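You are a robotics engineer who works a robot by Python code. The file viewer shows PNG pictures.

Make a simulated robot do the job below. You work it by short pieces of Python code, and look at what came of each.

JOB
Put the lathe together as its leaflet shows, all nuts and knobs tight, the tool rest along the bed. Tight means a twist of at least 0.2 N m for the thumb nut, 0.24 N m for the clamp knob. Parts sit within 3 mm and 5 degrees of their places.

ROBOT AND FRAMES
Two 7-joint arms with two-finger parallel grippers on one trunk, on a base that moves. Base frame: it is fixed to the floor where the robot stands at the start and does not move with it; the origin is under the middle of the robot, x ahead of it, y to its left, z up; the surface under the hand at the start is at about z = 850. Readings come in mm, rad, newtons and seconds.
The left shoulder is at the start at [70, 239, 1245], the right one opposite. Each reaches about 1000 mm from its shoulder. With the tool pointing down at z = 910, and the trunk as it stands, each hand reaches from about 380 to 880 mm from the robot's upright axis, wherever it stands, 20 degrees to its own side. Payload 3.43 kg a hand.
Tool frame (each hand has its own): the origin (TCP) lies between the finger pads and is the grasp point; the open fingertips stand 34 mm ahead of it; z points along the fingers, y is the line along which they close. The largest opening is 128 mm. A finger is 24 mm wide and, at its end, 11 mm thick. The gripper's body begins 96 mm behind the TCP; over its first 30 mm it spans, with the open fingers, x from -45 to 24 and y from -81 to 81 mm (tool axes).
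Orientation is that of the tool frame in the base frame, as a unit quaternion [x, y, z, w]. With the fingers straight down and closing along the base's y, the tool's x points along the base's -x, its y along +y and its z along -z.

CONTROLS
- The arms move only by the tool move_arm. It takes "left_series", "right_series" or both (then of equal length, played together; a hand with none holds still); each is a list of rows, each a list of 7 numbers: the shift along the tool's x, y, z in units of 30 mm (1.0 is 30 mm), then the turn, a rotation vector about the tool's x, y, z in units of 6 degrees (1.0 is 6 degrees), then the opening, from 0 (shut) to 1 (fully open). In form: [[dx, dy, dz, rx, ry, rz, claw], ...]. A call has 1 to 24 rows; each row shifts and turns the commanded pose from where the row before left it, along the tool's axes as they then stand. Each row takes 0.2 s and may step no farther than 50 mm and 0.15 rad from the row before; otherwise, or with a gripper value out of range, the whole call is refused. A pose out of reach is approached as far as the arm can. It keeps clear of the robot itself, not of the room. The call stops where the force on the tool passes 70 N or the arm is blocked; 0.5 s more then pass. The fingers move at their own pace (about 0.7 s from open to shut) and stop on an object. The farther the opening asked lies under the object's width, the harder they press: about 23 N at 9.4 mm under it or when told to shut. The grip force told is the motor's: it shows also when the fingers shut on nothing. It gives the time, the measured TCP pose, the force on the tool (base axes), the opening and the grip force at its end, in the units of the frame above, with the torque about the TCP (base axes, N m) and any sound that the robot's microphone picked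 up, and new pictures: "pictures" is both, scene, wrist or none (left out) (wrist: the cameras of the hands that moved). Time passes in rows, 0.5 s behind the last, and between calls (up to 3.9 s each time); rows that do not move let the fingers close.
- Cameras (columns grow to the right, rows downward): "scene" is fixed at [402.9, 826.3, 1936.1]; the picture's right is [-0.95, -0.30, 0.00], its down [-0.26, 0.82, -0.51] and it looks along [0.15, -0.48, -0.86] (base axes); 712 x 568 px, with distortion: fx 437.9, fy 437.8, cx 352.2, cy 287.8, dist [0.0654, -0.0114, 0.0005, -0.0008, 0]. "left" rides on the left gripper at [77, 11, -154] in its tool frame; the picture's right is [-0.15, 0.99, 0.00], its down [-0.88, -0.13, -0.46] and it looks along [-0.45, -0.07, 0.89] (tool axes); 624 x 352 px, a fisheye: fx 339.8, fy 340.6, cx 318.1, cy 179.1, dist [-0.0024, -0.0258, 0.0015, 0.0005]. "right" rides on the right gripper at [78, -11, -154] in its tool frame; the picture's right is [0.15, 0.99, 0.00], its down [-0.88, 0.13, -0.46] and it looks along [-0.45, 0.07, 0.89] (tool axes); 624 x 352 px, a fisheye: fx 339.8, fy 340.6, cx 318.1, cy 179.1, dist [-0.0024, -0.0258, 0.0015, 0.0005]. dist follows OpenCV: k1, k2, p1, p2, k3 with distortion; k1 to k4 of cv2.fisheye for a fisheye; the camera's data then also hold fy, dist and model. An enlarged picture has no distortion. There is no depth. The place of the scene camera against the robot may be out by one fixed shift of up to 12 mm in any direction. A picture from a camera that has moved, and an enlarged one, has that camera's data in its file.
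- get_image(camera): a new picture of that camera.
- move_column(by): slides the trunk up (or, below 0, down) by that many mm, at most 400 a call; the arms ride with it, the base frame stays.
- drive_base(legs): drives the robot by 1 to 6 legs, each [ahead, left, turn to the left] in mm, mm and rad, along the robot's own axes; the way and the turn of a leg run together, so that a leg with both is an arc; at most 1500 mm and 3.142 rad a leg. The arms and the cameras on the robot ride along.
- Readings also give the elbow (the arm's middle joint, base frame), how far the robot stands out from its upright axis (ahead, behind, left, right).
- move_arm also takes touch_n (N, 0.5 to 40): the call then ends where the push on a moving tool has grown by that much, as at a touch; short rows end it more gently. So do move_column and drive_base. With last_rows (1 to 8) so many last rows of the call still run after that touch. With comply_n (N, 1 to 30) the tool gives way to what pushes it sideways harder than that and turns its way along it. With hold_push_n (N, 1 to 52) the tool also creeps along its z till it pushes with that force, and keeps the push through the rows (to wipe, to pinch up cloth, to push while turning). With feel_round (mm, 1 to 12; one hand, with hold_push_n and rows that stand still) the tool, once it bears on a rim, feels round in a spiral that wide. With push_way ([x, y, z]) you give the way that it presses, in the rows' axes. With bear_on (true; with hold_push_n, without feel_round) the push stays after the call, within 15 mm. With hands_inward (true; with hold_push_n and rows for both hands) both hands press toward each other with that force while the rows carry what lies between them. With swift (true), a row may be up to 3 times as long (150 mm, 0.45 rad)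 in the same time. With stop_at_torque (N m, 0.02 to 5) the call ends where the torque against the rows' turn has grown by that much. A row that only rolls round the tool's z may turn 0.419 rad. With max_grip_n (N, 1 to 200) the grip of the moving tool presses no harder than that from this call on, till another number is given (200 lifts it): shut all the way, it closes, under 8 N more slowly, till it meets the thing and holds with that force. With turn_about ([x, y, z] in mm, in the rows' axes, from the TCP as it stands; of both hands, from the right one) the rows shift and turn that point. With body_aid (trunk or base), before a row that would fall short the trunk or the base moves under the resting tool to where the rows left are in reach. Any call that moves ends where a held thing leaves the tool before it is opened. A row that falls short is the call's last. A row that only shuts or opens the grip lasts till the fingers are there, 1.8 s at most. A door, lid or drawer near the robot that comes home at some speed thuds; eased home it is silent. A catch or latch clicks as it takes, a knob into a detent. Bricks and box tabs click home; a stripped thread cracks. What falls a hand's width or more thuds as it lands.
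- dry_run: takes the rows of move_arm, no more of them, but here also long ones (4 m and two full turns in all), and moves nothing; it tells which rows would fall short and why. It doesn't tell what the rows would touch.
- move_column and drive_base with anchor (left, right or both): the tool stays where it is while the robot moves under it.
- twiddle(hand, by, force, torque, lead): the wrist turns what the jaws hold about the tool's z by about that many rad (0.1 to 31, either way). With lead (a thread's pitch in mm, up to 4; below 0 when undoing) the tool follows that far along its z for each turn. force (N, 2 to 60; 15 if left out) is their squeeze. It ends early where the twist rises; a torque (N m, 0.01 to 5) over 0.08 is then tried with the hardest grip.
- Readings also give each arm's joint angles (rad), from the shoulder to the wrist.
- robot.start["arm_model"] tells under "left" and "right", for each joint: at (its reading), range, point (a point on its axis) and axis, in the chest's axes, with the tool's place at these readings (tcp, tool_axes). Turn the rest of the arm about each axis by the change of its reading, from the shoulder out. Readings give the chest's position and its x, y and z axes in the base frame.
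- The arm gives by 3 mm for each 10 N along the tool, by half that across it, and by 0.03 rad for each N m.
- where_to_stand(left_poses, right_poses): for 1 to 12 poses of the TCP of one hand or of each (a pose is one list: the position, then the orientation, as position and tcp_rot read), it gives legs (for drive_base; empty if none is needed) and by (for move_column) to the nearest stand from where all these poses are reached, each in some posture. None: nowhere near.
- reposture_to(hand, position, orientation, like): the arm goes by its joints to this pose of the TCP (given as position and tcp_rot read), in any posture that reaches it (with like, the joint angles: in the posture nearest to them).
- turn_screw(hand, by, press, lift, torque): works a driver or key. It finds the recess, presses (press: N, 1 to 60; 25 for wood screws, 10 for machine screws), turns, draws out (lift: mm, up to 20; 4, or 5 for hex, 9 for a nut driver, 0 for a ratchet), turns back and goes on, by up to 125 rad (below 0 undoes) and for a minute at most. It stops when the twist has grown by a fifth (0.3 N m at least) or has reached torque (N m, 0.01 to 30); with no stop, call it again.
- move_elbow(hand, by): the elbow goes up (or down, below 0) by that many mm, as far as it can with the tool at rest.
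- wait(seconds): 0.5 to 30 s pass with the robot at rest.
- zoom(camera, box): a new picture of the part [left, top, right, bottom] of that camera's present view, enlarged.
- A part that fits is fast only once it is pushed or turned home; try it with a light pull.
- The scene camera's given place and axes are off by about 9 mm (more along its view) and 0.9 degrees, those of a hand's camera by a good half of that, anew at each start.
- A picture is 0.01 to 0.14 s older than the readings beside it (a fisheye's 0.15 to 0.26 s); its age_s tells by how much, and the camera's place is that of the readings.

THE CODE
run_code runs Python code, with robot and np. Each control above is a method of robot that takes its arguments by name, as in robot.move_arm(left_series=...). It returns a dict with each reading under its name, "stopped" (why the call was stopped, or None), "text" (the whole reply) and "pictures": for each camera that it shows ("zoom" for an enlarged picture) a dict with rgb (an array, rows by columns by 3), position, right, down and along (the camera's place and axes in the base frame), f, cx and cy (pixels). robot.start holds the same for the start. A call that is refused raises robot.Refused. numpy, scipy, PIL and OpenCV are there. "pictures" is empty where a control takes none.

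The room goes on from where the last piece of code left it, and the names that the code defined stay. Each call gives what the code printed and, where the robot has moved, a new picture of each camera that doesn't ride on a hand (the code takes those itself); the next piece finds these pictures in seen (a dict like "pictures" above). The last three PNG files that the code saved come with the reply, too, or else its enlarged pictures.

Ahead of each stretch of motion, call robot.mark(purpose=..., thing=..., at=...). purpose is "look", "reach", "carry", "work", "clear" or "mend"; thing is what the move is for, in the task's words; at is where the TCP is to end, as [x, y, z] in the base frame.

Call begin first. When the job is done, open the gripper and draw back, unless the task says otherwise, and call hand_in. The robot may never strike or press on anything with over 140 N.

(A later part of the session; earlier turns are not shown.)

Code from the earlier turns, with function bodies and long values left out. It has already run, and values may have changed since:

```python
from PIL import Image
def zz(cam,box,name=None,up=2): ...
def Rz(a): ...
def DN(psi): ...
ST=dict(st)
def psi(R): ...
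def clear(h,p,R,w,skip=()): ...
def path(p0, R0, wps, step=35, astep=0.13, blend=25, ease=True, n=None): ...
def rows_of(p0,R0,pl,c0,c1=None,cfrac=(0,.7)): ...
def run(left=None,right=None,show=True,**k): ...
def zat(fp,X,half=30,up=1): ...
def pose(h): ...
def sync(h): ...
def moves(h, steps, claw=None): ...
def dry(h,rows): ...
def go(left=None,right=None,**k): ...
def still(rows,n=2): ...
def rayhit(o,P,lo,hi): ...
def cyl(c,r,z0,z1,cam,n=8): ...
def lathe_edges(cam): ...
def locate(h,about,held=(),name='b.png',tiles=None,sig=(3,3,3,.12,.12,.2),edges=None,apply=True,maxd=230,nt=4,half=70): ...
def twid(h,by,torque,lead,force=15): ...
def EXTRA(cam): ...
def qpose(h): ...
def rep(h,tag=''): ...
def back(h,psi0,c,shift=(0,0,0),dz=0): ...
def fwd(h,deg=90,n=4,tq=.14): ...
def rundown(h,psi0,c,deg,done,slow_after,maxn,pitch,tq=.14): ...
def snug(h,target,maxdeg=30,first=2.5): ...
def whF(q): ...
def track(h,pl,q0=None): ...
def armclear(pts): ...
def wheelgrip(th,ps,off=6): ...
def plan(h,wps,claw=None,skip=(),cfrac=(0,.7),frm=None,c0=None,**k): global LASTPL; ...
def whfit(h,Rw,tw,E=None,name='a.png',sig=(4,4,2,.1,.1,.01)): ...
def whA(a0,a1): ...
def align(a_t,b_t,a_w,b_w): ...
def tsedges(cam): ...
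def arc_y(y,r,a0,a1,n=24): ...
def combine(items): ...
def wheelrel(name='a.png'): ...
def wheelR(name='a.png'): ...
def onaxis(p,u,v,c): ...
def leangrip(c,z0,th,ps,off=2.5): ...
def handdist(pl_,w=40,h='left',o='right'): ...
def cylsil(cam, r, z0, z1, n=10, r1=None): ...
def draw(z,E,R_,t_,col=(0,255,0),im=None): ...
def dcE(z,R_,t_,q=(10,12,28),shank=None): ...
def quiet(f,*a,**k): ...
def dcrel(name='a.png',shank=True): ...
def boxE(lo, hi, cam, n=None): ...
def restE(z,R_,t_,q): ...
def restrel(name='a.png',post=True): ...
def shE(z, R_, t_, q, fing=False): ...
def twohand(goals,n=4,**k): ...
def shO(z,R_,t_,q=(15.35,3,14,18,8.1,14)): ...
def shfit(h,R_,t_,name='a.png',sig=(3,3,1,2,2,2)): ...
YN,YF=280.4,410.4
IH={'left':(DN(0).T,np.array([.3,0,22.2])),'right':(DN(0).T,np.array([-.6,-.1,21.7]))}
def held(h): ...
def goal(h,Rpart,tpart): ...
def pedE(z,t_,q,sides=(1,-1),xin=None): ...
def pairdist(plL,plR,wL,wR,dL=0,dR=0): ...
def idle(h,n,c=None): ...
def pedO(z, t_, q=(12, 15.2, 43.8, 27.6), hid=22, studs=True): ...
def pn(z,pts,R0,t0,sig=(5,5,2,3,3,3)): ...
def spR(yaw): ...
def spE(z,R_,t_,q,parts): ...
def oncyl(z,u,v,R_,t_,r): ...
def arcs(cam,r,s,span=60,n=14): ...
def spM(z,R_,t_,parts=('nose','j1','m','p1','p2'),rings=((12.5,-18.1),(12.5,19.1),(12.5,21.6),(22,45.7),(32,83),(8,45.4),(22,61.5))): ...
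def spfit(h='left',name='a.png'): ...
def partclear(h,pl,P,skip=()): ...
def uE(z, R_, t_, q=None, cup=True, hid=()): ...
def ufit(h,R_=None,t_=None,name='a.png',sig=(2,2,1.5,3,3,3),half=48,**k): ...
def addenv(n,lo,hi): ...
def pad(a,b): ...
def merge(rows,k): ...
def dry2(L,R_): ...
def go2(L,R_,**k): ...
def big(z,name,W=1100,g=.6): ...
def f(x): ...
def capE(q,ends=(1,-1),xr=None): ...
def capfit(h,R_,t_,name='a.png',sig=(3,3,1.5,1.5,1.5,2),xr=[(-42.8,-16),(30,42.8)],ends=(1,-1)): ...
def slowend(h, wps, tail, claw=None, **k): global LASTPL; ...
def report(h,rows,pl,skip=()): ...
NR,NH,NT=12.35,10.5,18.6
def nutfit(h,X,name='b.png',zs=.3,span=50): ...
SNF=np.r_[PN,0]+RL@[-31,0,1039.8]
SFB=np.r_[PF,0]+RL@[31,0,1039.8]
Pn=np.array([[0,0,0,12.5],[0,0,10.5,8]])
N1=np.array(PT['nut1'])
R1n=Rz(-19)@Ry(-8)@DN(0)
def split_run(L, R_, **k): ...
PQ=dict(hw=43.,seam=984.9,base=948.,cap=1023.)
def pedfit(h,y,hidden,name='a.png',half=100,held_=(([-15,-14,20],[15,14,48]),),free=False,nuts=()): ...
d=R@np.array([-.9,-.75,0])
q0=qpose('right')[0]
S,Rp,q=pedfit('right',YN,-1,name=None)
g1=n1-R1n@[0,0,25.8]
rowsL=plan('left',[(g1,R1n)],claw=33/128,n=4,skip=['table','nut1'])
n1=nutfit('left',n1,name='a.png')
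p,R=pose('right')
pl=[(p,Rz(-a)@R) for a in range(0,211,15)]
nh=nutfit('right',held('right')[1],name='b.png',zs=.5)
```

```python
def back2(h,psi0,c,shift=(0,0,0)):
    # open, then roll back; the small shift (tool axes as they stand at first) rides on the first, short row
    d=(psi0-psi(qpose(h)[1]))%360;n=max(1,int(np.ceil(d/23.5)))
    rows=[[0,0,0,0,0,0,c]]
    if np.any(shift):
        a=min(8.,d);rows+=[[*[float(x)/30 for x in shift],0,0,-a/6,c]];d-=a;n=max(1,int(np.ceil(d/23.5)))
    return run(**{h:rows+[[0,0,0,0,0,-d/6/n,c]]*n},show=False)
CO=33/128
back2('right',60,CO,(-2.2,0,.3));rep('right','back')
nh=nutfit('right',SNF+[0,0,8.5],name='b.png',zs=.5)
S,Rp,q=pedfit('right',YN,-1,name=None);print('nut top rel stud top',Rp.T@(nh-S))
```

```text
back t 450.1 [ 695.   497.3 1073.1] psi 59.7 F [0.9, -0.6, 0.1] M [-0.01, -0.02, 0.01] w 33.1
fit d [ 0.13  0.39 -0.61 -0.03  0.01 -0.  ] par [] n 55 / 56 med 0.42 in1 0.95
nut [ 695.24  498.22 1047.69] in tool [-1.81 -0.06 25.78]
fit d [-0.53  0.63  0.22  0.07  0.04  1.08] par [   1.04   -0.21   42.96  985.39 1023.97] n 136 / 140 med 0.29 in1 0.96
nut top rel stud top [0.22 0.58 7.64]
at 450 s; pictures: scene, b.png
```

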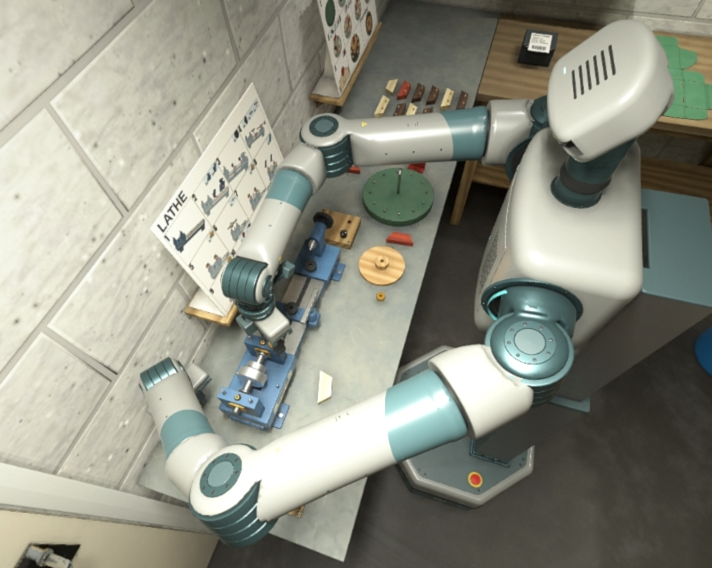

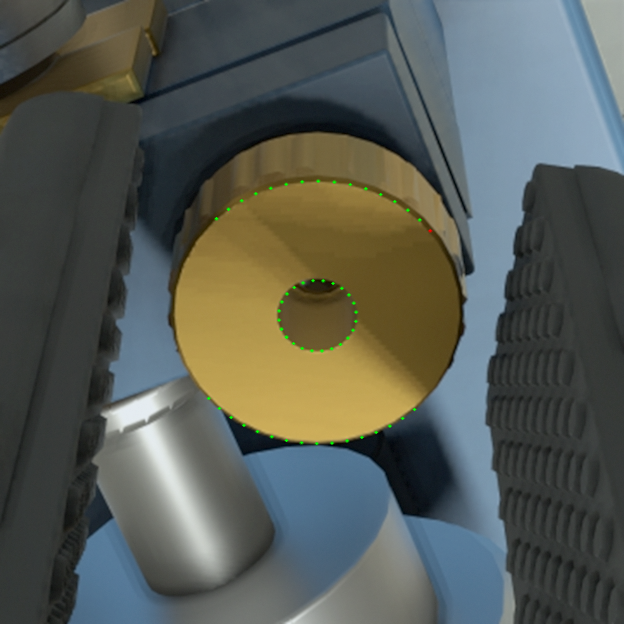

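```python
def strokes(h,psi0,deg,n,done,first_back=True,rate=23.5,tq=.12,pitch=1.):
    for i in range(n):
        if i or first_back:back2(h,psi0,CO,(0,0,pitch*deg/360))
        a0=psi(qpose(h)[1]);r=fwd(h,deg,n=int(np.ceil(deg/rate)),tq=tq);done+=(a0-psi(qpose(h)[1])+20)%360-20
        rep(h,'%d %s'%(done,(r['stopped'] or '')[:60]))
        if 'sound' in r['text'] or 'heard' in r['text']:print([l for l in r['text'].split('\n') if 'sound' in l or 'heard' in l])
        if r['stopped'] or np.linalg.norm(ST[h+'_force'])>12:break
    return done,r
done,r=strokes('right',60,180,4,180,first_back=False)
nh=nutfit('right',SNF+[0,0,6],name='b.png',zs=.5);zs=zz('scene',[250,320,300,365],'c.png',up=1.2)
```

```text
359  t 452.7 [ 694.8  496.9 1072.7] psi -120.3 F [-0.8, -1.1, -1.0] M [-0.04, 0.07, 0.02] w 23.6
540  t 458.2 [ 695.4  496.9 1071.5] psi -120.1 F [-2.4, 0.4, -0.1] M [-0.01, 0.13, 0.02] w 23.4
720  t 463.7 [ 695.9  496.4 1071.8] psi -120.2 F [-0.9, -2.1, -1.0] M [0.02, 0.2, 0.04] w 22.4
900  t 469.2 [ 696.2  496.7 1071.5] psi -119.8 F [-2.3, 0.4, 0.4] M [-0.02, 0.19, -0.01] w 22.6
fit d [-0.1  -0.14 -0.2   0.01 -0.01  0.  ] par [] n 56 / 56 med 0.27 in1 1.00
nut [ 694.71  497.59 1045.6 ] in tool [-1.15 -0.   26.13]
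at 469 s; pictures: scene, b.png, c.png
```

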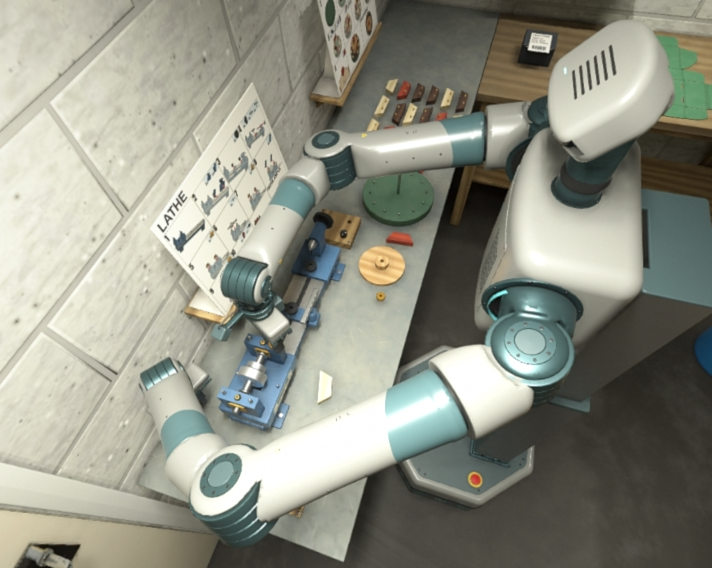

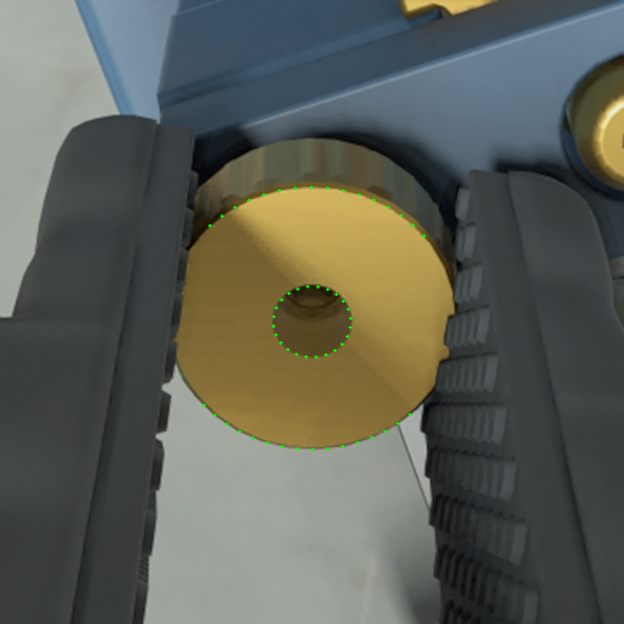

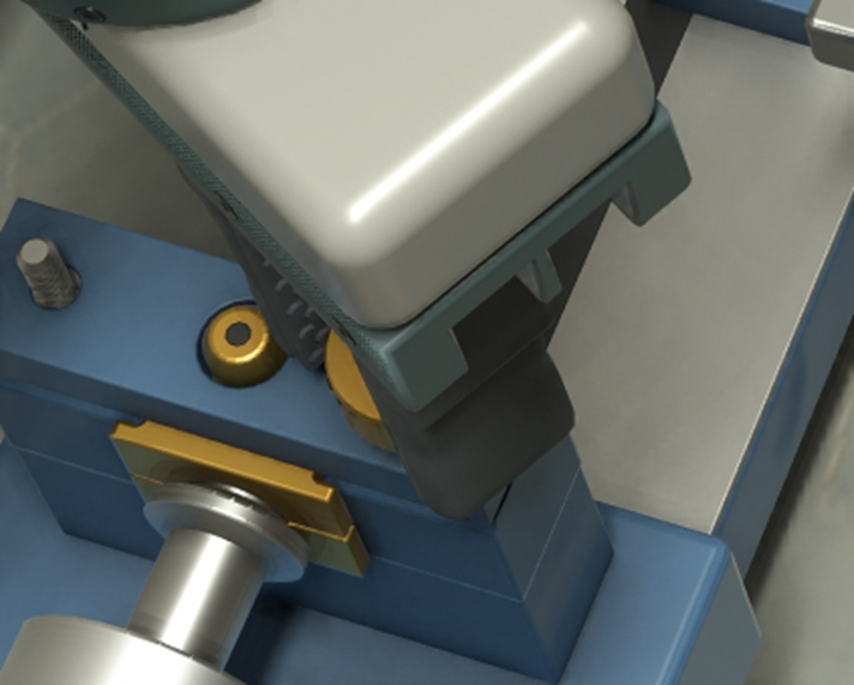

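```python
def strokes(h,psi0,deg,n,done,xy,first_back=True,slow_after=1300,tq=.12,pitch=1.):
    for i in range(n):
        if i or first_back:
            p,R=qpose(h);e=np.r_[np.array(xy)-p[:2],0];e=e*.7 if np.linalg.norm(e)>.5 else 0*e
            back2(h,psi0,CO,R.T@e+[0,0,pitch*deg/360])
        a0=psi(qpose(h)[1]);r=fwd(h,deg,n=int(np.ceil(deg/(12 if done+deg>slow_after else 23.5))),tq=tq);done+=(a0-psi(qpose(h)[1])+20)%360-20
        rep(h,'%d %s'%(done,(r['stopped'] or '')[:60]))
        snd=[l for l in r['text'].split('\n') if 'sound' in l or 'heard' in l or 'microphone' in l]
        if snd:print(snd)
        if r['stopped'] or np.linalg.norm(ST[h+'_force'])>12:break
    return done,r
done,r=strokes('right',60,180,5,done,(694.9,497.0))
nh=nutfit('right',SNF+[0,0,4],name='b.png',zs=.5);zs=zz('scene',[250,320,300,365],'c.png',up=1.2)
```

```text
1081  t 474.7 [ 696.5  496.8 1069.9] psi -120.2 F [2.7, -0.6, -0.2] M [-0.01, 0.13, 0.01] w 22.3
1261  t 480.3 [ 695.5  497.7 1070.1] psi -119.8 F [5.5, 0.0, 0.9] M [0.04, 0.01, 0.05] w 22.3
1441  t 488.2 [ 696.   496.9 1069.1] psi -120.1 F [6.4, 2.1, 0.3] M [0.11, -0.16, 0.02] w 22.5
1468 stopped in row 5 (right hand): the torque grew by the amount t 494.0 [ 694.   495.6 1069.6] psi 33.2 F [1.7, -0.5, 1.1] M [-0.03, -0.05, -0.12] w 22.7
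fit d [ 0.23  0.13 -0.39 -0.01  0.02 -0.  ] par [] n 56 / 56 med 0.31 in1 0.98
nut [ 696.04  497.36 1043.41] in tool [-3.11 -0.09 25.68]
at 494 s; pictures: scene, b.png, c.png
```

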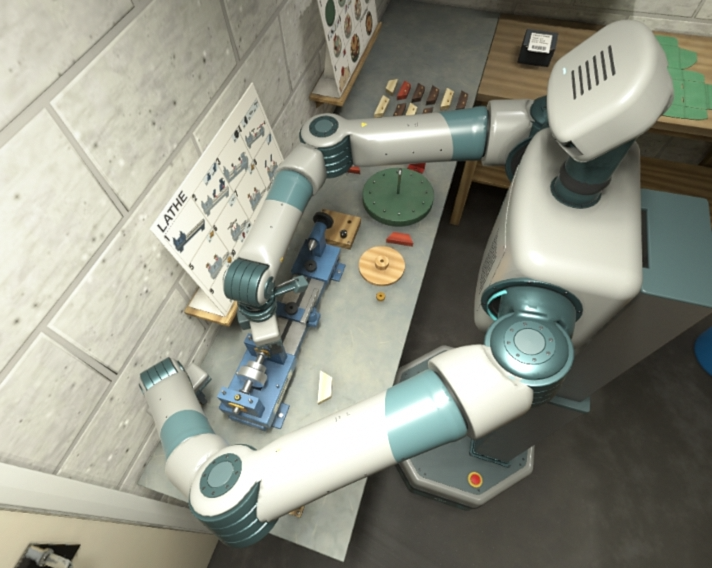

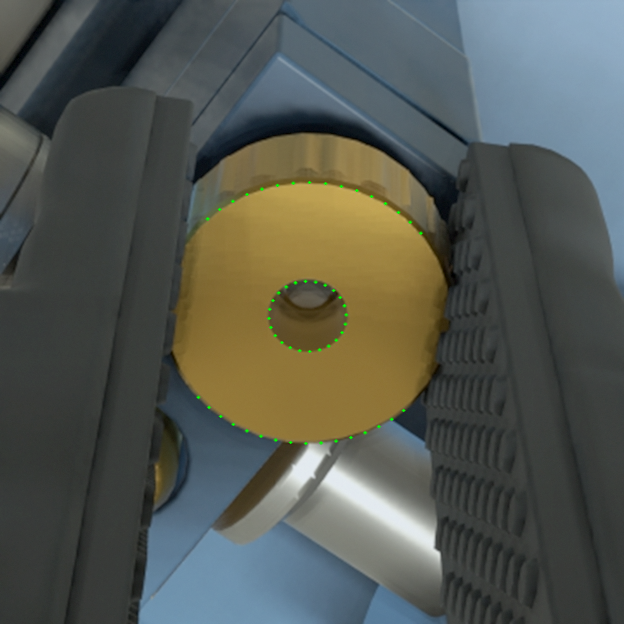

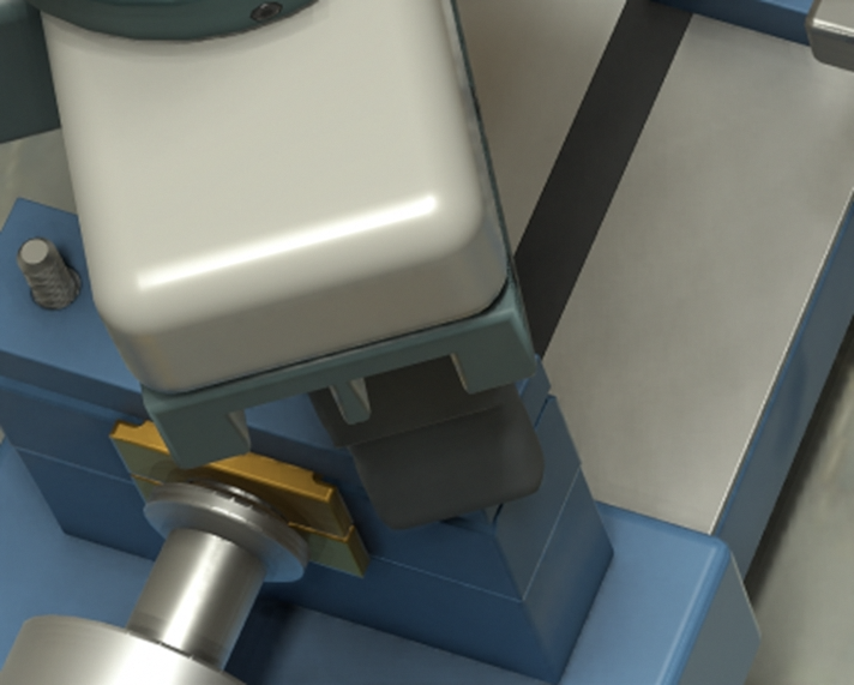

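```python
m=snug('right',.27,maxdeg=30,first=5);rep('right')
```

```text
+5.0 deg: Mz 0.21 psi 29.2 w 22.7
  +6.5 deg: Mz 0.27 psi 27.9 w 22.7
 t 495.2 [ 693.8  495.8 1069.6] psi 27.9 F [0.9, 1.2, 0.8] M [0.01, 0.04, 0.27] w 22.7
at 495 s; pictures: scene
```

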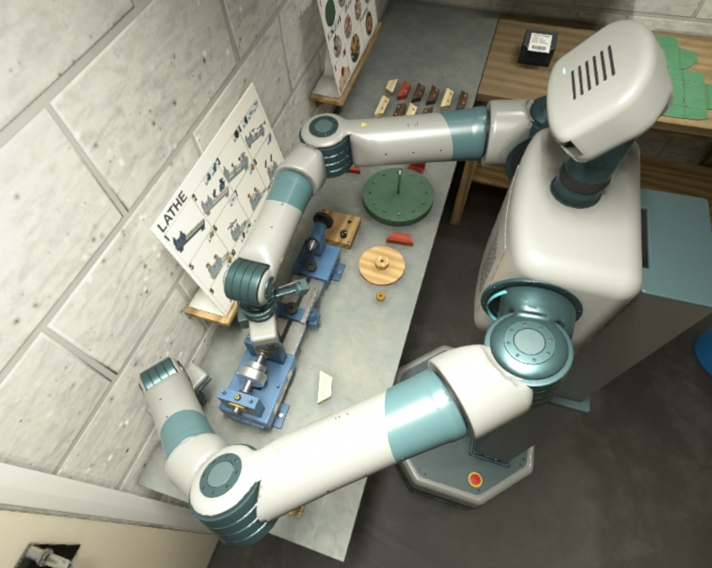

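```python
m=snug('right',.0,first=1.5);rep('right')
addenv('nNF',(-44,YN-13,1023),(-18,YN+13,1043.5))
p,R=pose('right');N3=np.array([448.8,-444.9,869.6]);RN=DN(-75)
rowsR=plan('right',[(p+[0,0,35],R),((660,380,1100),DN(15)),((570,-80,1075),DN(-40)),((470,-380,1040),RN),((449,-443,985),RN),(N3+[0,0,55],RN)],claw=40/128,c0=CO,cfrac=(.35,.9),blend=25,n=24,skip=['ubN','cupN','pedN','spindle','shN','capN','nNF','s1']);plR=LASTPL;print(max(np.linalg.norm(r[:3])*30 for r in rowsR))
print(dry('right',rowsR))
```

```text
+1.5 deg: Mz 0.26 psi 26.1 w 22.7
 t 495.7 [ 693.8  495.9 1069.6] psi 26.1 F [1.9, -1.2, 0.1] M [0.02, -0.04, 0.26] w 22.7
right 24 rows; clear: [('guard', 9, 20, [0, 31, 34]), ('blocks', 16, 23, [-12, 20, 34]), ('pulley', 34, 0, [-12, 28, 34])] arm (116, 'leaf', 2) q [ 1.34  1.78 -1.97  1.64 -1.56  0.95 -1.99]
47.838303598437115
True
at 496 s; pictures: scene
```

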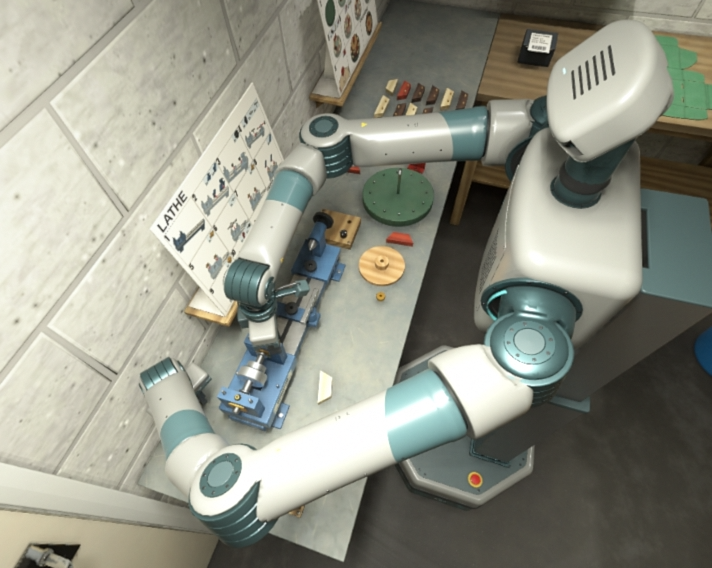

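```python
z0=zat(sync('right'),SNF+[0,0,3],38)
r=run(None,[[0,0,0,0,0,2.5/6,0.]]*2+idle('right',3,0.),show=False);rep('right');print([l for l in r['text'].split('\n') if 'mean' in l or 'torque' in l])
z1=zat(sync('right'),SNF+[0,0,3],38);Image.fromarray(np.hstack([z0['rgb'],z1['rgb']])).save('a.png')
```

```text
t 496.7 [ 693.8  496.  1069.6] psi 21.2 F [-1.6, -0.6, -0.8] M [-0.02, 0.06, 0.26] w 22.7
['left_mean force: [-0.13, -0.26, 0.06]', 'left_wrist_torque: [0.04, 0.02, -0.02]', 'right_mean force: [-0.47, -0.08, 0.3]', 'right_wrist_torque: [-0.02, 0.06, 0.26]']
at 497 s; pictures: scene, a.png
```

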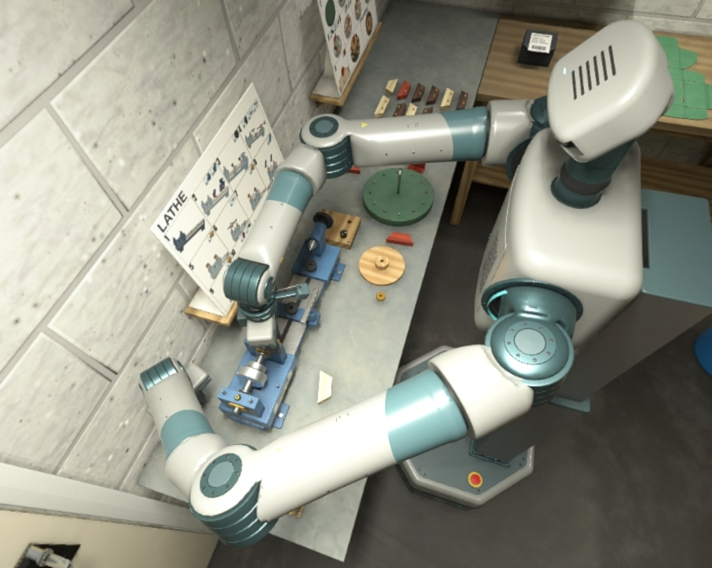

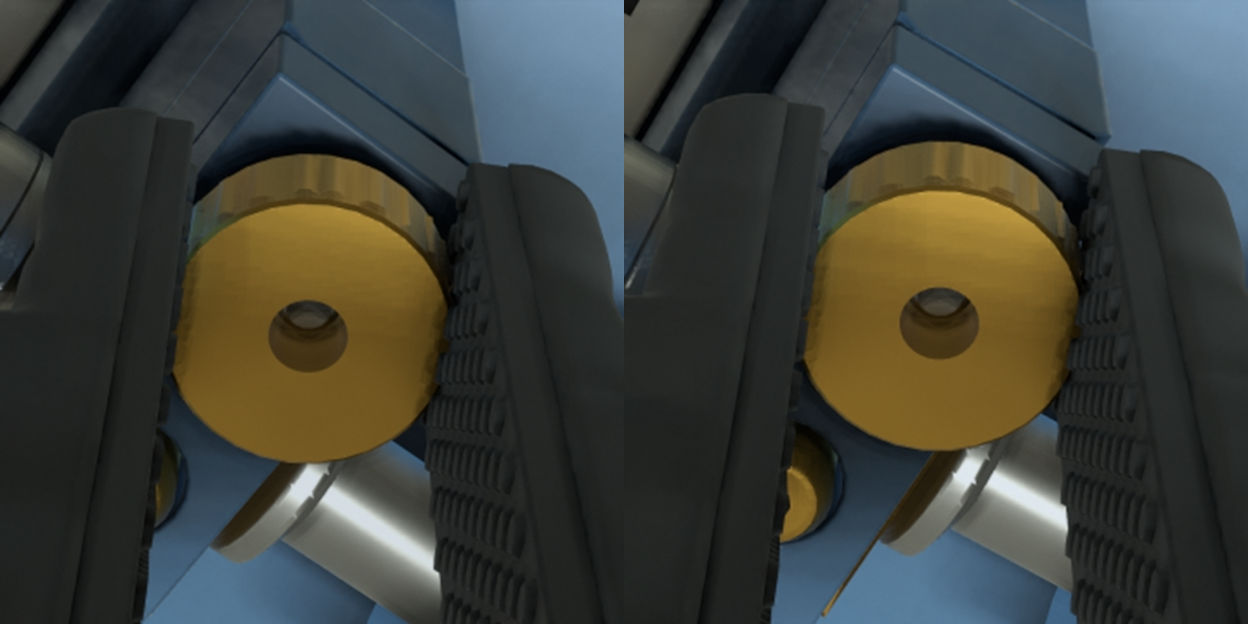

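```python
r=run(None,[[0,0,0,0,0,4/6,0.]]*2+idle('right',2,0.),show=False);rep('right')
z1=zat(sync('right'),SNF+[0,0,3],38);Image.fromarray(np.hstack([z0['rgb'],z1['rgb']])).save('a.png')
```

```text
t 497.6 [ 692.9  497.  1069.1] psi 13.3 F [0.5, 1.2, 0.3] M [0.05, 0.04, 0.32] w 22.8
at 498 s; pictures: scene, a.png
```

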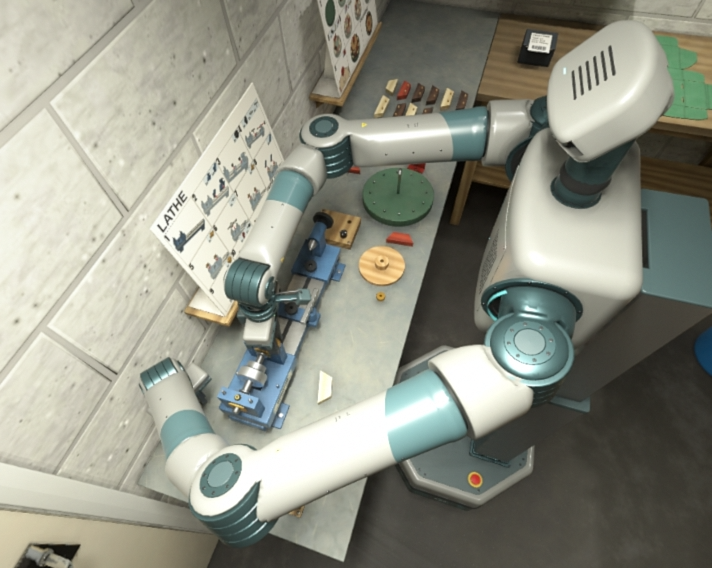

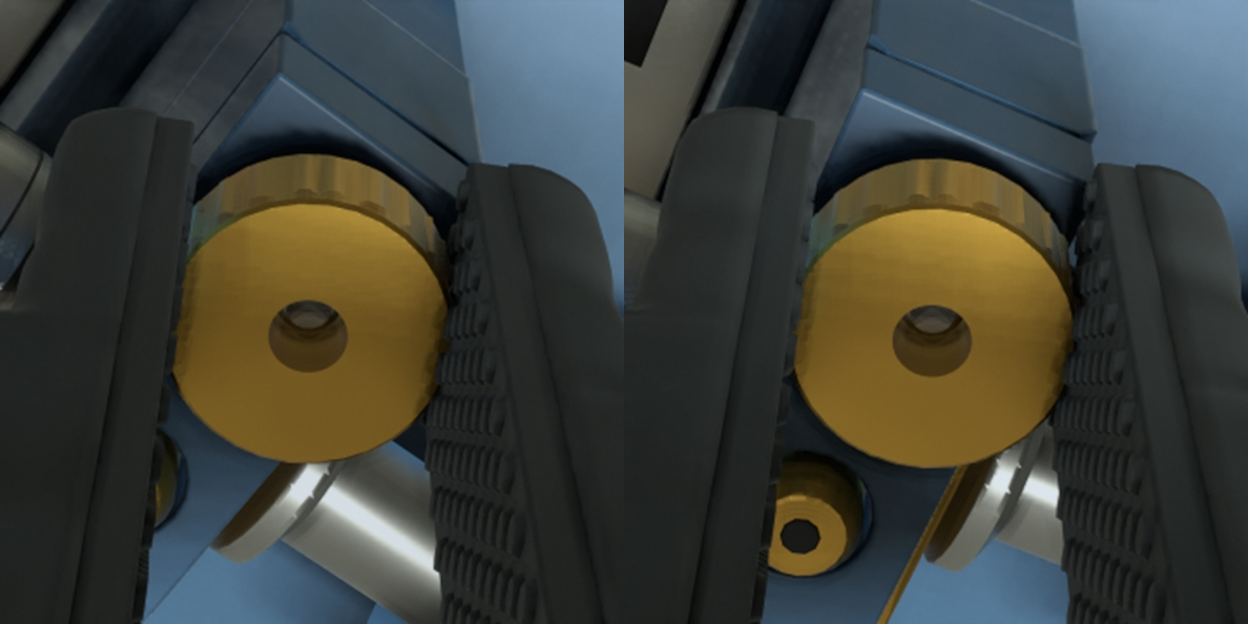

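```python
p,R=pose('right')
rowsR=plan('right',[(p+[0,0,35],R),((660,380,1100),DN(5)),((560,-80,1075),DN(-40)),((462,-380,1055),RN),((449,-443,1000),RN),(N3+[0,0,55],RN)],claw=40/128,c0=CO,cfrac=(.35,.9),blend=25,n=24,skip=['ubN','cupN','pedN','spindle','shN','capN','nNF','s1']);plR=LASTPL;print(max(np.linalg.norm(r[:3])*30 for r in rowsR))
robot.mark(purpose='clear',thing='thumb nut (near front stud); left hand closes on the next thumb nut',at=(p+[0,0,35]).round(1).tolist())
r=run(moves('left',[(.2,0,-1)],claw=31/128)+idle('left',2,0.),idle('right',1,CO))
n1=nutfit('left',n1,name='a.png');p,R=pose('left');IH['left']=(R.T@DN(psi(R)),R.T@(n1-p))
pg,Rg=goal('left',DN(100),SFB+[0,0,NT+4]);print(pg,Rg[:,2])
rowsL=slowend('left',[(p+[-3,0,60],R),((855,660,1040),R),((815,665,1110),Rz(55)@R),(pg+[8,6,20],Rg),(pg+[0,0,8],Rg)],[5,3],step=36,blend=20,c0=0.);plL=LASTPL
report('left',rowsL,plL,['table','nut1']);partclear('left',plL,Pn,['table','nut1']);print(pairdist(plL,plR,25,33,1,0));print(dry2(idle('left',1)+rowsL,rowsR))
```

```text
right 24 rows; clear: [('guard', 14, 22, [13, 36, -21]), ('blocks', 16, 23, [-12, 20, 34]), ('pulley', 34, 0, [-12, 28, 34])] arm (117, 'leaf', 2) q [ 1.36  1.78 -1.98  1.63 -1.56  0.95 -2.  ]
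48.43722332985165
stop: None | t 498.7
  left [871.09 644.58 896.02] z [0.1363, -0.0485, -0.9895] psi -19.13 rd [ 0.91 -0.48 -0.42] F [0.4, 0.1, 1.0] M [-0.02, -0.03, -0.02] w 23.5 g 23.4 q [ 1.41  0.74 -1.93  1.33 -1.63  0.95 -2.84]
  right [ 693.19  495.9  1069.73] z [0.0083, -0.0043, -1.0] psi 12.42 rd [ 0.01 -0.3   0.17] F [-0.3, -0.1, 0.1] M [-0.01, 0.0, 0.03] w 33.0 g 0.1 q [ 1.49 -0.17 -1.61  1.4  -1.66  1.54 -1.78]
   left_mean force: [0.46, -0.08, 0.69] / right_mean force: [0.31, -0.53, 0.05]
fit d [-0.02  0.05 -0.04  0.    0.02  0.  ] par [] n 46 / 56 med 0.50 in1 1.00
nut [874.49 643.47 869.62] in tool [ 0.29  0.1  26.64]
[ 760.78  622.77 1088.8 ] [-0.02  0.14 -0.99]
left 24 [('s4', (17, 23, [0, -12, 34])), ('wall', (20, 0, [-45, 23, -101])), ('cupF', (25, 23, [0, 23, 34])), ('capF', (30, 23, [12, 12, 34]))] arm (33, 'wall', 0) q [ 1.77  0.85 -1.94  1.82 -1.56  1.46 -0.44]
 part: [('s4', (4, 23)), ('capF', (21, 23)), ('cupF', (25, 23)), ('pedF', (32, 23)), ('ubF', (33, 23)), ('spindle', (36, 23))]
[112, 141, 174, 218, 263, 306, 349, 394, 440, 486, 521, 557, 594, 630, 668, 703, 738, 772, 807, 844, 880, 899, 897, 899, 898]
True
at 499 s; pictures: scene, a.png
```

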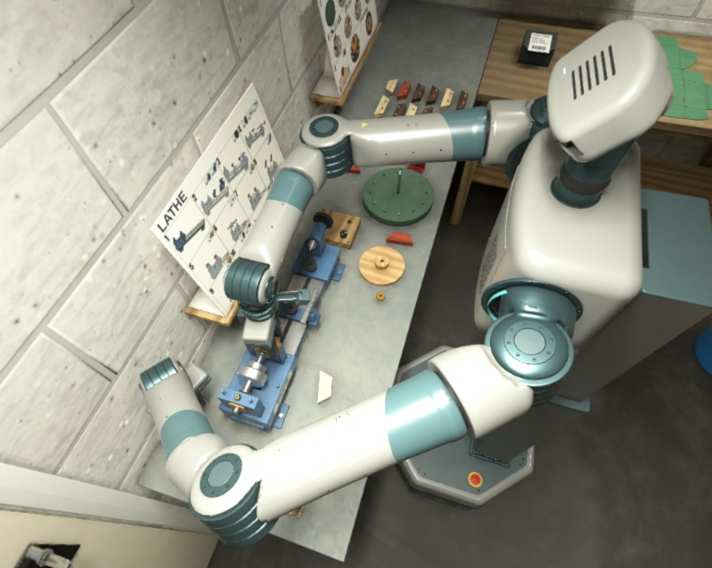

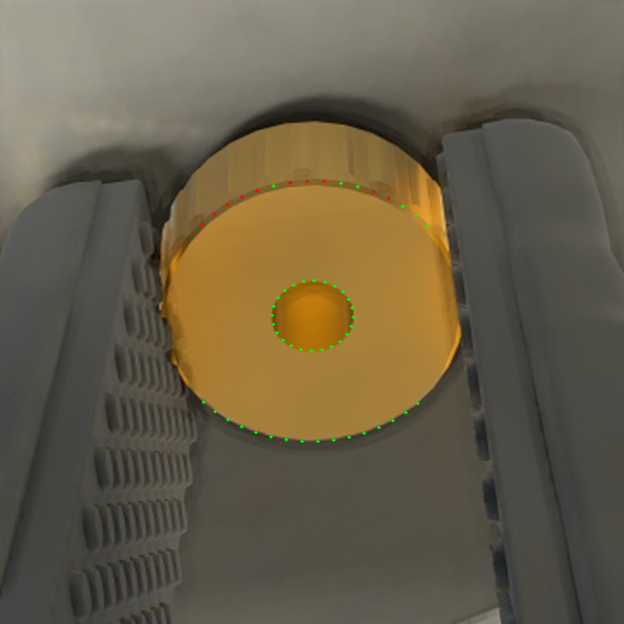

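```python
robot.mark(purpose='carry',thing='thumb nut (far back stud); right hand goes to the next thumb nut',at=pg.round(1).tolist())
r=go2(rowsL,rowsR)
S,Rp,q=pedfit('left',YF,1,free=False)
nh=nutfit('left',held('left')[1],name='b.png',zs=.3);Rh=held('left')[0];nb=nh+Rh[:,2]*NT;p,R=pose('left')
print('stud',S,'nut bottom',nb,'d',S-nb,R.T@(S-nb),Rh[:,2])
n3=nutfit('right',N3,name='c.png')
```

```text
stop: None | t 504.9
  left [ 761.56  622.71 1089.56] z [-0.0231, 0.1491, -0.9886] psi 99.89 rd [-0.96 -0.41 -0.56] F [-0.2, 0.2, -0.7] M [0.01, -0.01, 0.03] w 23.5 g 23.3 q [ 1.76  0.85 -1.94  1.82 -1.57  1.46 -0.45]
  right [ 438.82 -441.35  925.93] z [-0.0005, 0.0014, -1.0] psi -75.89 rd [ 0.78 -1.15 -2.53] F [0.2, -0.3, 0.7] M [-0.01, -0.02, -0.01] w 39.7 g 0.2 q [ 1.3   1.79 -1.95  1.66 -1.57  0.92 -1.96]
fit d [ 0.66 -0.31  1.01  0.48 -0.2   0.01] par [  -1.16    0.79   42.98  985.37 1024.14] n 159 / 159 med 0.25 in1 0.97
fit d [ 0.   -0.01 -0.05 -0.01 -0.    0.  ] par [] n 46 / 56 med 0.35 in1 0.91
nut [ 760.89  626.37 1063.14] in tool [ 0.31  0.1  26.68]
stud [ 761.23  625.77 1040.92] nut bottom [ 760.91  626.49 1044.54] d [ 0.32 -0.72 -3.62] [ 1.3  -0.18  3.46] [ 0.    0.01 -1.  ]
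fit d [-0.02  0.04  0.    0.    0.01  0.  ] par [] n 56 / 56 med 0.30 in1 0.77
nut [ 449.88 -444.86  869.6 ] in tool [-6.18  9.87 56.32]
at 505 s; pictures: scene, a.png, b.png, c.png
```

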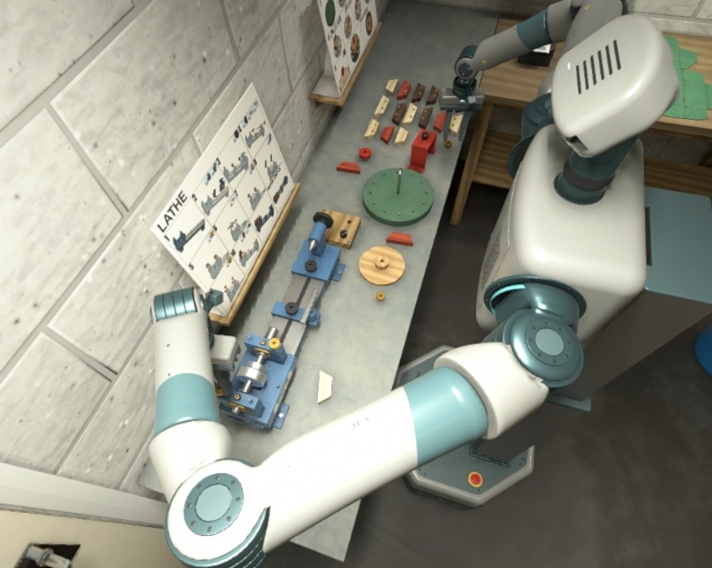

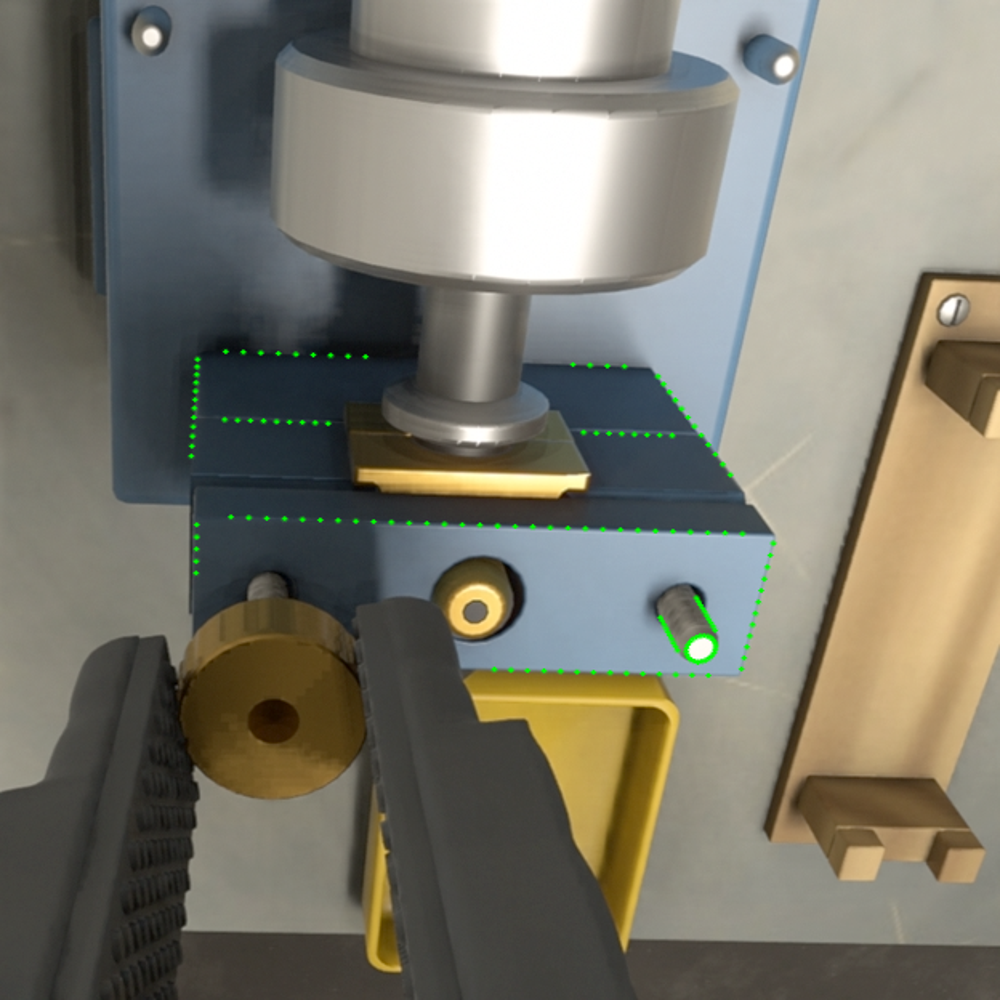

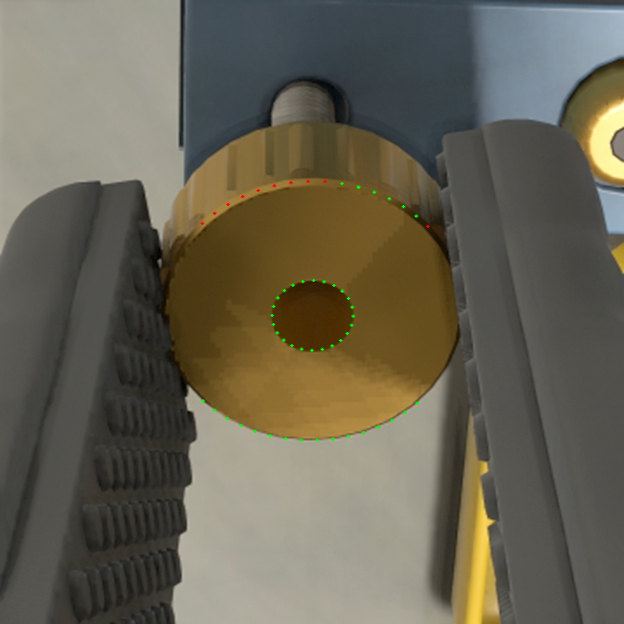

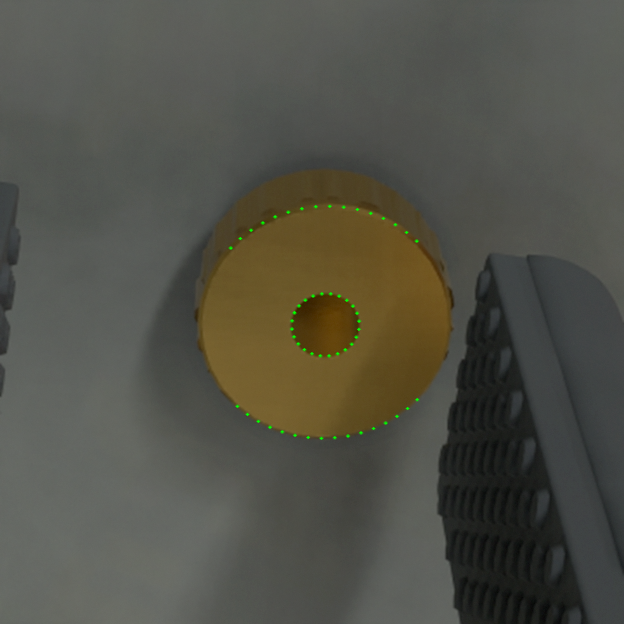

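```python
p,R=pose('left');q0=qpose('left')[0];d=np.array([.3,-.65,0])
robot.mark(purpose='carry',thing='thumb nut (far back stud); right hand reaches round the next thumb nut',at=(p+d+[0,0,-13]).round(1).tolist())
rowsL=moves('left',[d+[0,0,-.5]]+[(0,0,-1.5)]*4+[(0,0,-2)]*7)
rowsR=plan('right',[(n3+[0,0,45],RN),(n3+[0,0,25.5],RN)],claw=34/128,n=8,blend=5,skip=['table','blocks'])
r=go2(rowsL,rowsR,touch_n=5);print(qpose('left')[0]-q0)
S,Rp,q=pedfit('left',YF,1,name=None);nh=nutfit('left',held('left')[1],name='b.png',zs=.3);print('nut top rel stud top',Rp.T@(nh-S))
n3=nutfit('right',n3,name='c.png')
```

```text
right 8 rows; clear: [('guard', 15, 3, [13, 34, -10])] arm (118, 'guard', 7) q [ 1.29  1.72 -2.01  1.6  -1.54  0.85 -1.98]
stop: stopped in row 11 (left hand): the force on the tool changed by as much as was asked; the commanded pose now lies on the row's line, as far along as the tool got | t 507.6
  left [ 761.82  621.44 1076.52] z [-0.0239, 0.1486, -0.9886] psi 99.91 rd [-1.02  0.06  1.98] F [-1.1, -0.4, 2.1] M [0.0, 0.03, 0.02] w 23.4 g 23.1 q [ 1.74  0.85 -1.94  1.81 -1.59  1.44 -0.45]
  right [ 449.7  -444.25  894.79] z [-0.0012, -0.0011, -1.0] psi -74.79 rd [-1.3  -1.45 -2.09] F [-0.3, -0.1, -0.4] M [0.01, -0.03, -0.02] w 33.8 g 0.1 q [ 1.27  1.71 -2.    1.59 -1.54  0.84 -1.98]
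[  0.2  -0.8 -10.5]
fit d [ 0.71 -0.93 -0.05  0.44 -0.2   0.08] par [  -1.22    0.86   42.97  985.34 1024.18] n 148 / 148 med 0.24 in1 0.96
fit d [ 0.02 -0.1  -0.02 -0.01 -0.    0.  ] par [] n 48 / 56 med 0.46 in1 0.92
nut [ 761.15  624.81 1050.13] in tool [ 0.58  0.13 26.61]
nut top rel stud top [-0.07 -0.31 10.27]
fit d [-0.05  0.19  0.14 -0.01 -0.    0.  ] par [] n 51 / 56 med 0.30 in1 0.86
nut [ 449.63 -444.97  869.74] in tool [-0.65 -0.22 25.05]
at 508 s; pictures: scene, b.png, c.png
```

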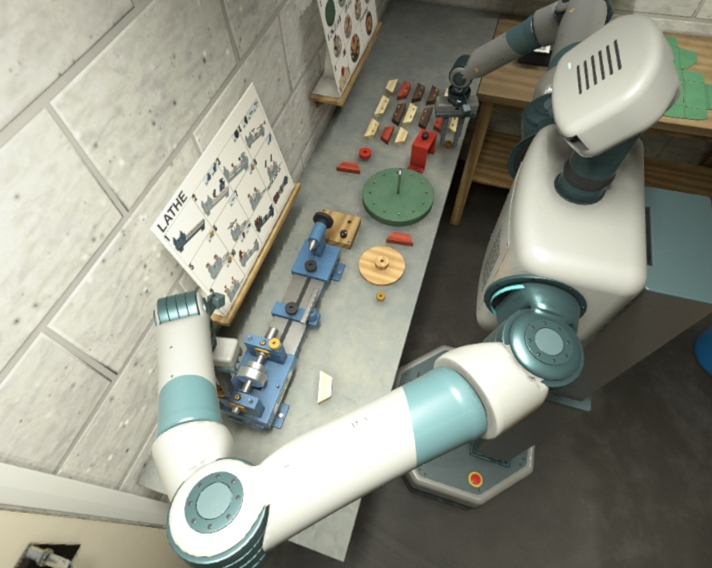

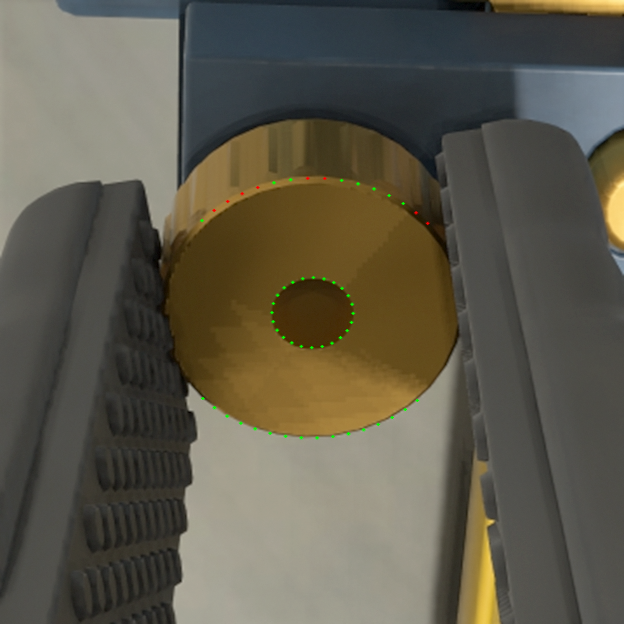

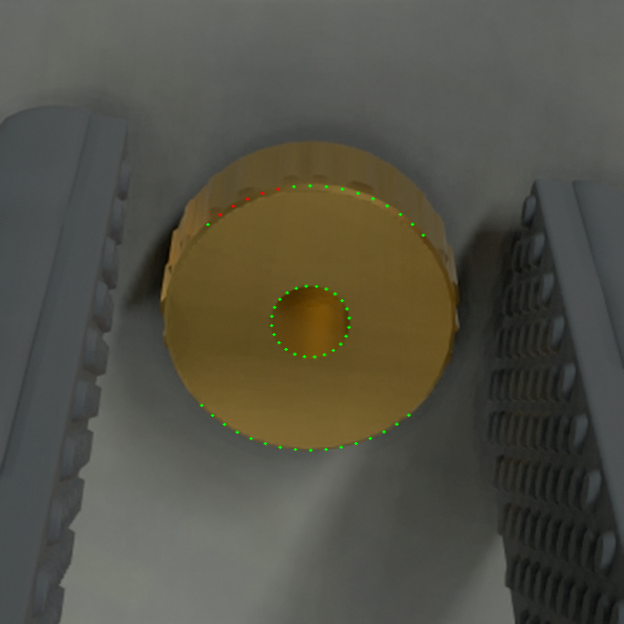

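```python
p,R=qpose('left');a=R.T@[0,0,-1.];c=IH['left'][1]+[.2,0,0]
robot.mark(purpose='work',thing='thumb nut (far back stud)',at=p.round(1).tolist())
r=run([[0,0,0,*map(float,a*8.5/6),0.]]*7,None,hold_push_n=4,push_way=a.tolist(),turn_about=c.tolist());rep('left');done=59.5
p,R=pose('left');nh=nutfit('left',held('left')[1],name='b.png',zs=.3)
# back: open, straighten about the nut, roll back
tgt=np.r_[nh[:2],nh[2]+25.8]
pl=path(p,R,[(tgt,DN(psi(R)+6))],n=2,ease=False);rows=[[0,0,0,0,0,0,CO]]+rows_of(p,R,pl,CO);d=255-(psi(R)+6);n=int(np.ceil(d/23.5));rows+=[[0,0,0,0,0,-d/6/n,CO]]*n
print(dry('left',rows),dry('left',rows+[[0,0,0,0,0,286/6/3,CO]]*3))
pl=[(tgt-[0,0,5],DN(a_)) for a_ in range(255,-35,-15)];print([min((round(d),n) for n,(d,_) in clear('left',p_,R_,33,['s4']).items()) for p_,R_ in pl])
```

```text
stop: None | t 509.6
  left [ 756.87  623.93 1076.56] z [0.119, 0.0992, -0.9879] psi 40.53 rd [-0.17 -1.13 -0.36] F [-1.4, 0.9, 4.1] M [-0.04, -0.02, 0.04] w 23.4 g 23.0 q [ 1.73  0.93 -1.92  1.94 -1.72  1.35 -1.4 ]
 t 509.6 [ 756.7  622.8 1076.2] psi 40.6 F [-1.4, 0.9, 4.1] M [-0.04, -0.02, 0.04] w 23.4
fit d [ 0.06 -0.05 -0.14 -0.01  0.02 -0.  ] par [] n 47 / 56 med 0.56 in1 0.96
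nut [ 759.61  626.32 1050.06] in tool [ 0.51  0.08 26.74]
True True
[(7, 'cupF'), (7, 'cupF'), (8, 'cupF'), (9, 'cupF'), (12, 'cupF'), (14, 'capF'), (13, 'cupF'), (9, 'cupF'), (8, 'cupF'), (7, 'cupF'), (7, 'cupF'), (7, 'cupF'), (7, 'cupF'), (7, 'cupF'), (8, 'cupF'), (9, 'cupF'), (12, 'cupF'), (14, 'capF'), (13, 'cupF'), (9, 'cupF')]
at 510 s; pictures: scene, b.png
```

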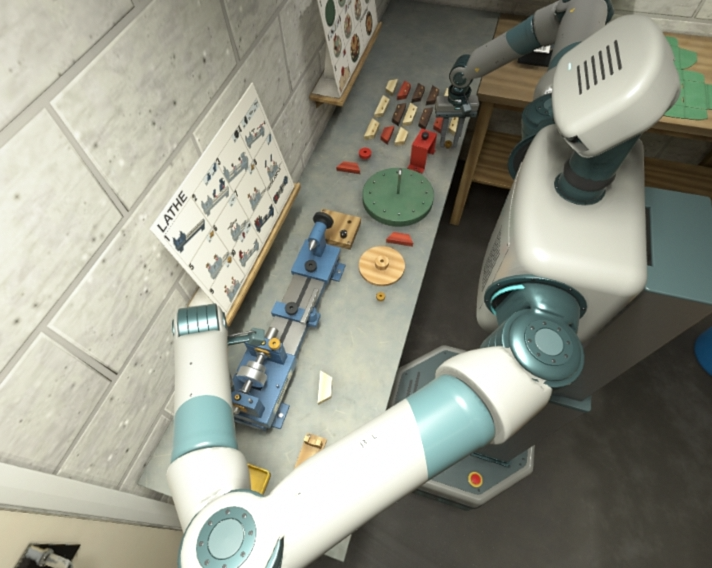

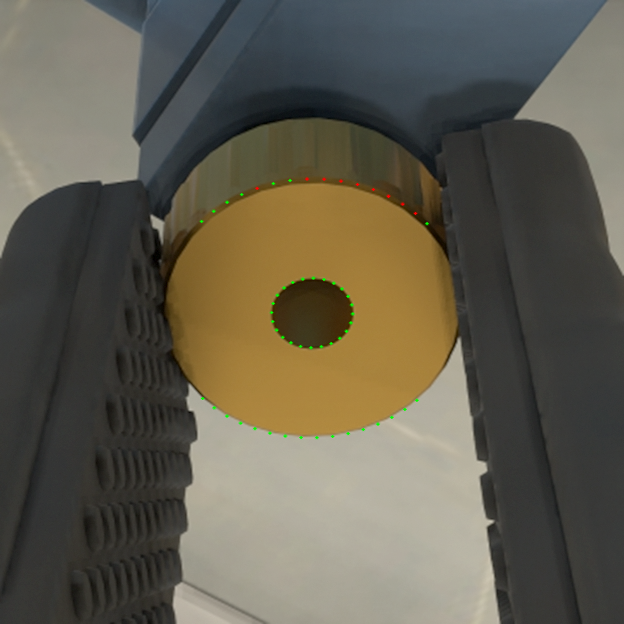

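```python
tgt=np.r_[nh[:2],nh[2]+26.5]
pl=path(p,R,[(tgt,DN(psi(R)+6))],n=2,ease=False);rows=[[0,0,0,0,0,0,CO]]+rows_of(p,R,pl,CO)+[[0,0,0,0,0,-d/6/n,CO]]*n
r=run(rows,None)
nh=nutfit('left',nh,name='b.png',zs=.7)
```

```text
stop: None | t 513.3
  left [ 760.15  625.85 1076.94] z [-0.001, -0.0032, -1.0] psi -104.73 rd [-1.05 -1.05 -0.64] F [-0.1, -0.8, 1.0] M [-0.03, 0.0, 0.01] w 33.4 g 0.0 q [ 1.73  0.93 -1.93  1.81 -1.53  1.32  2.18]
fit d [-0.02 -0.21 -0.87  0.02 -0.01  0.  ] par [] n 52 / 56 med 0.47 in1 0.88
nut [ 759.59  624.41 1049.2 ] in tool [-1.44 -0.17 27.74]
at 513 s; pictures: scene, b.png
```

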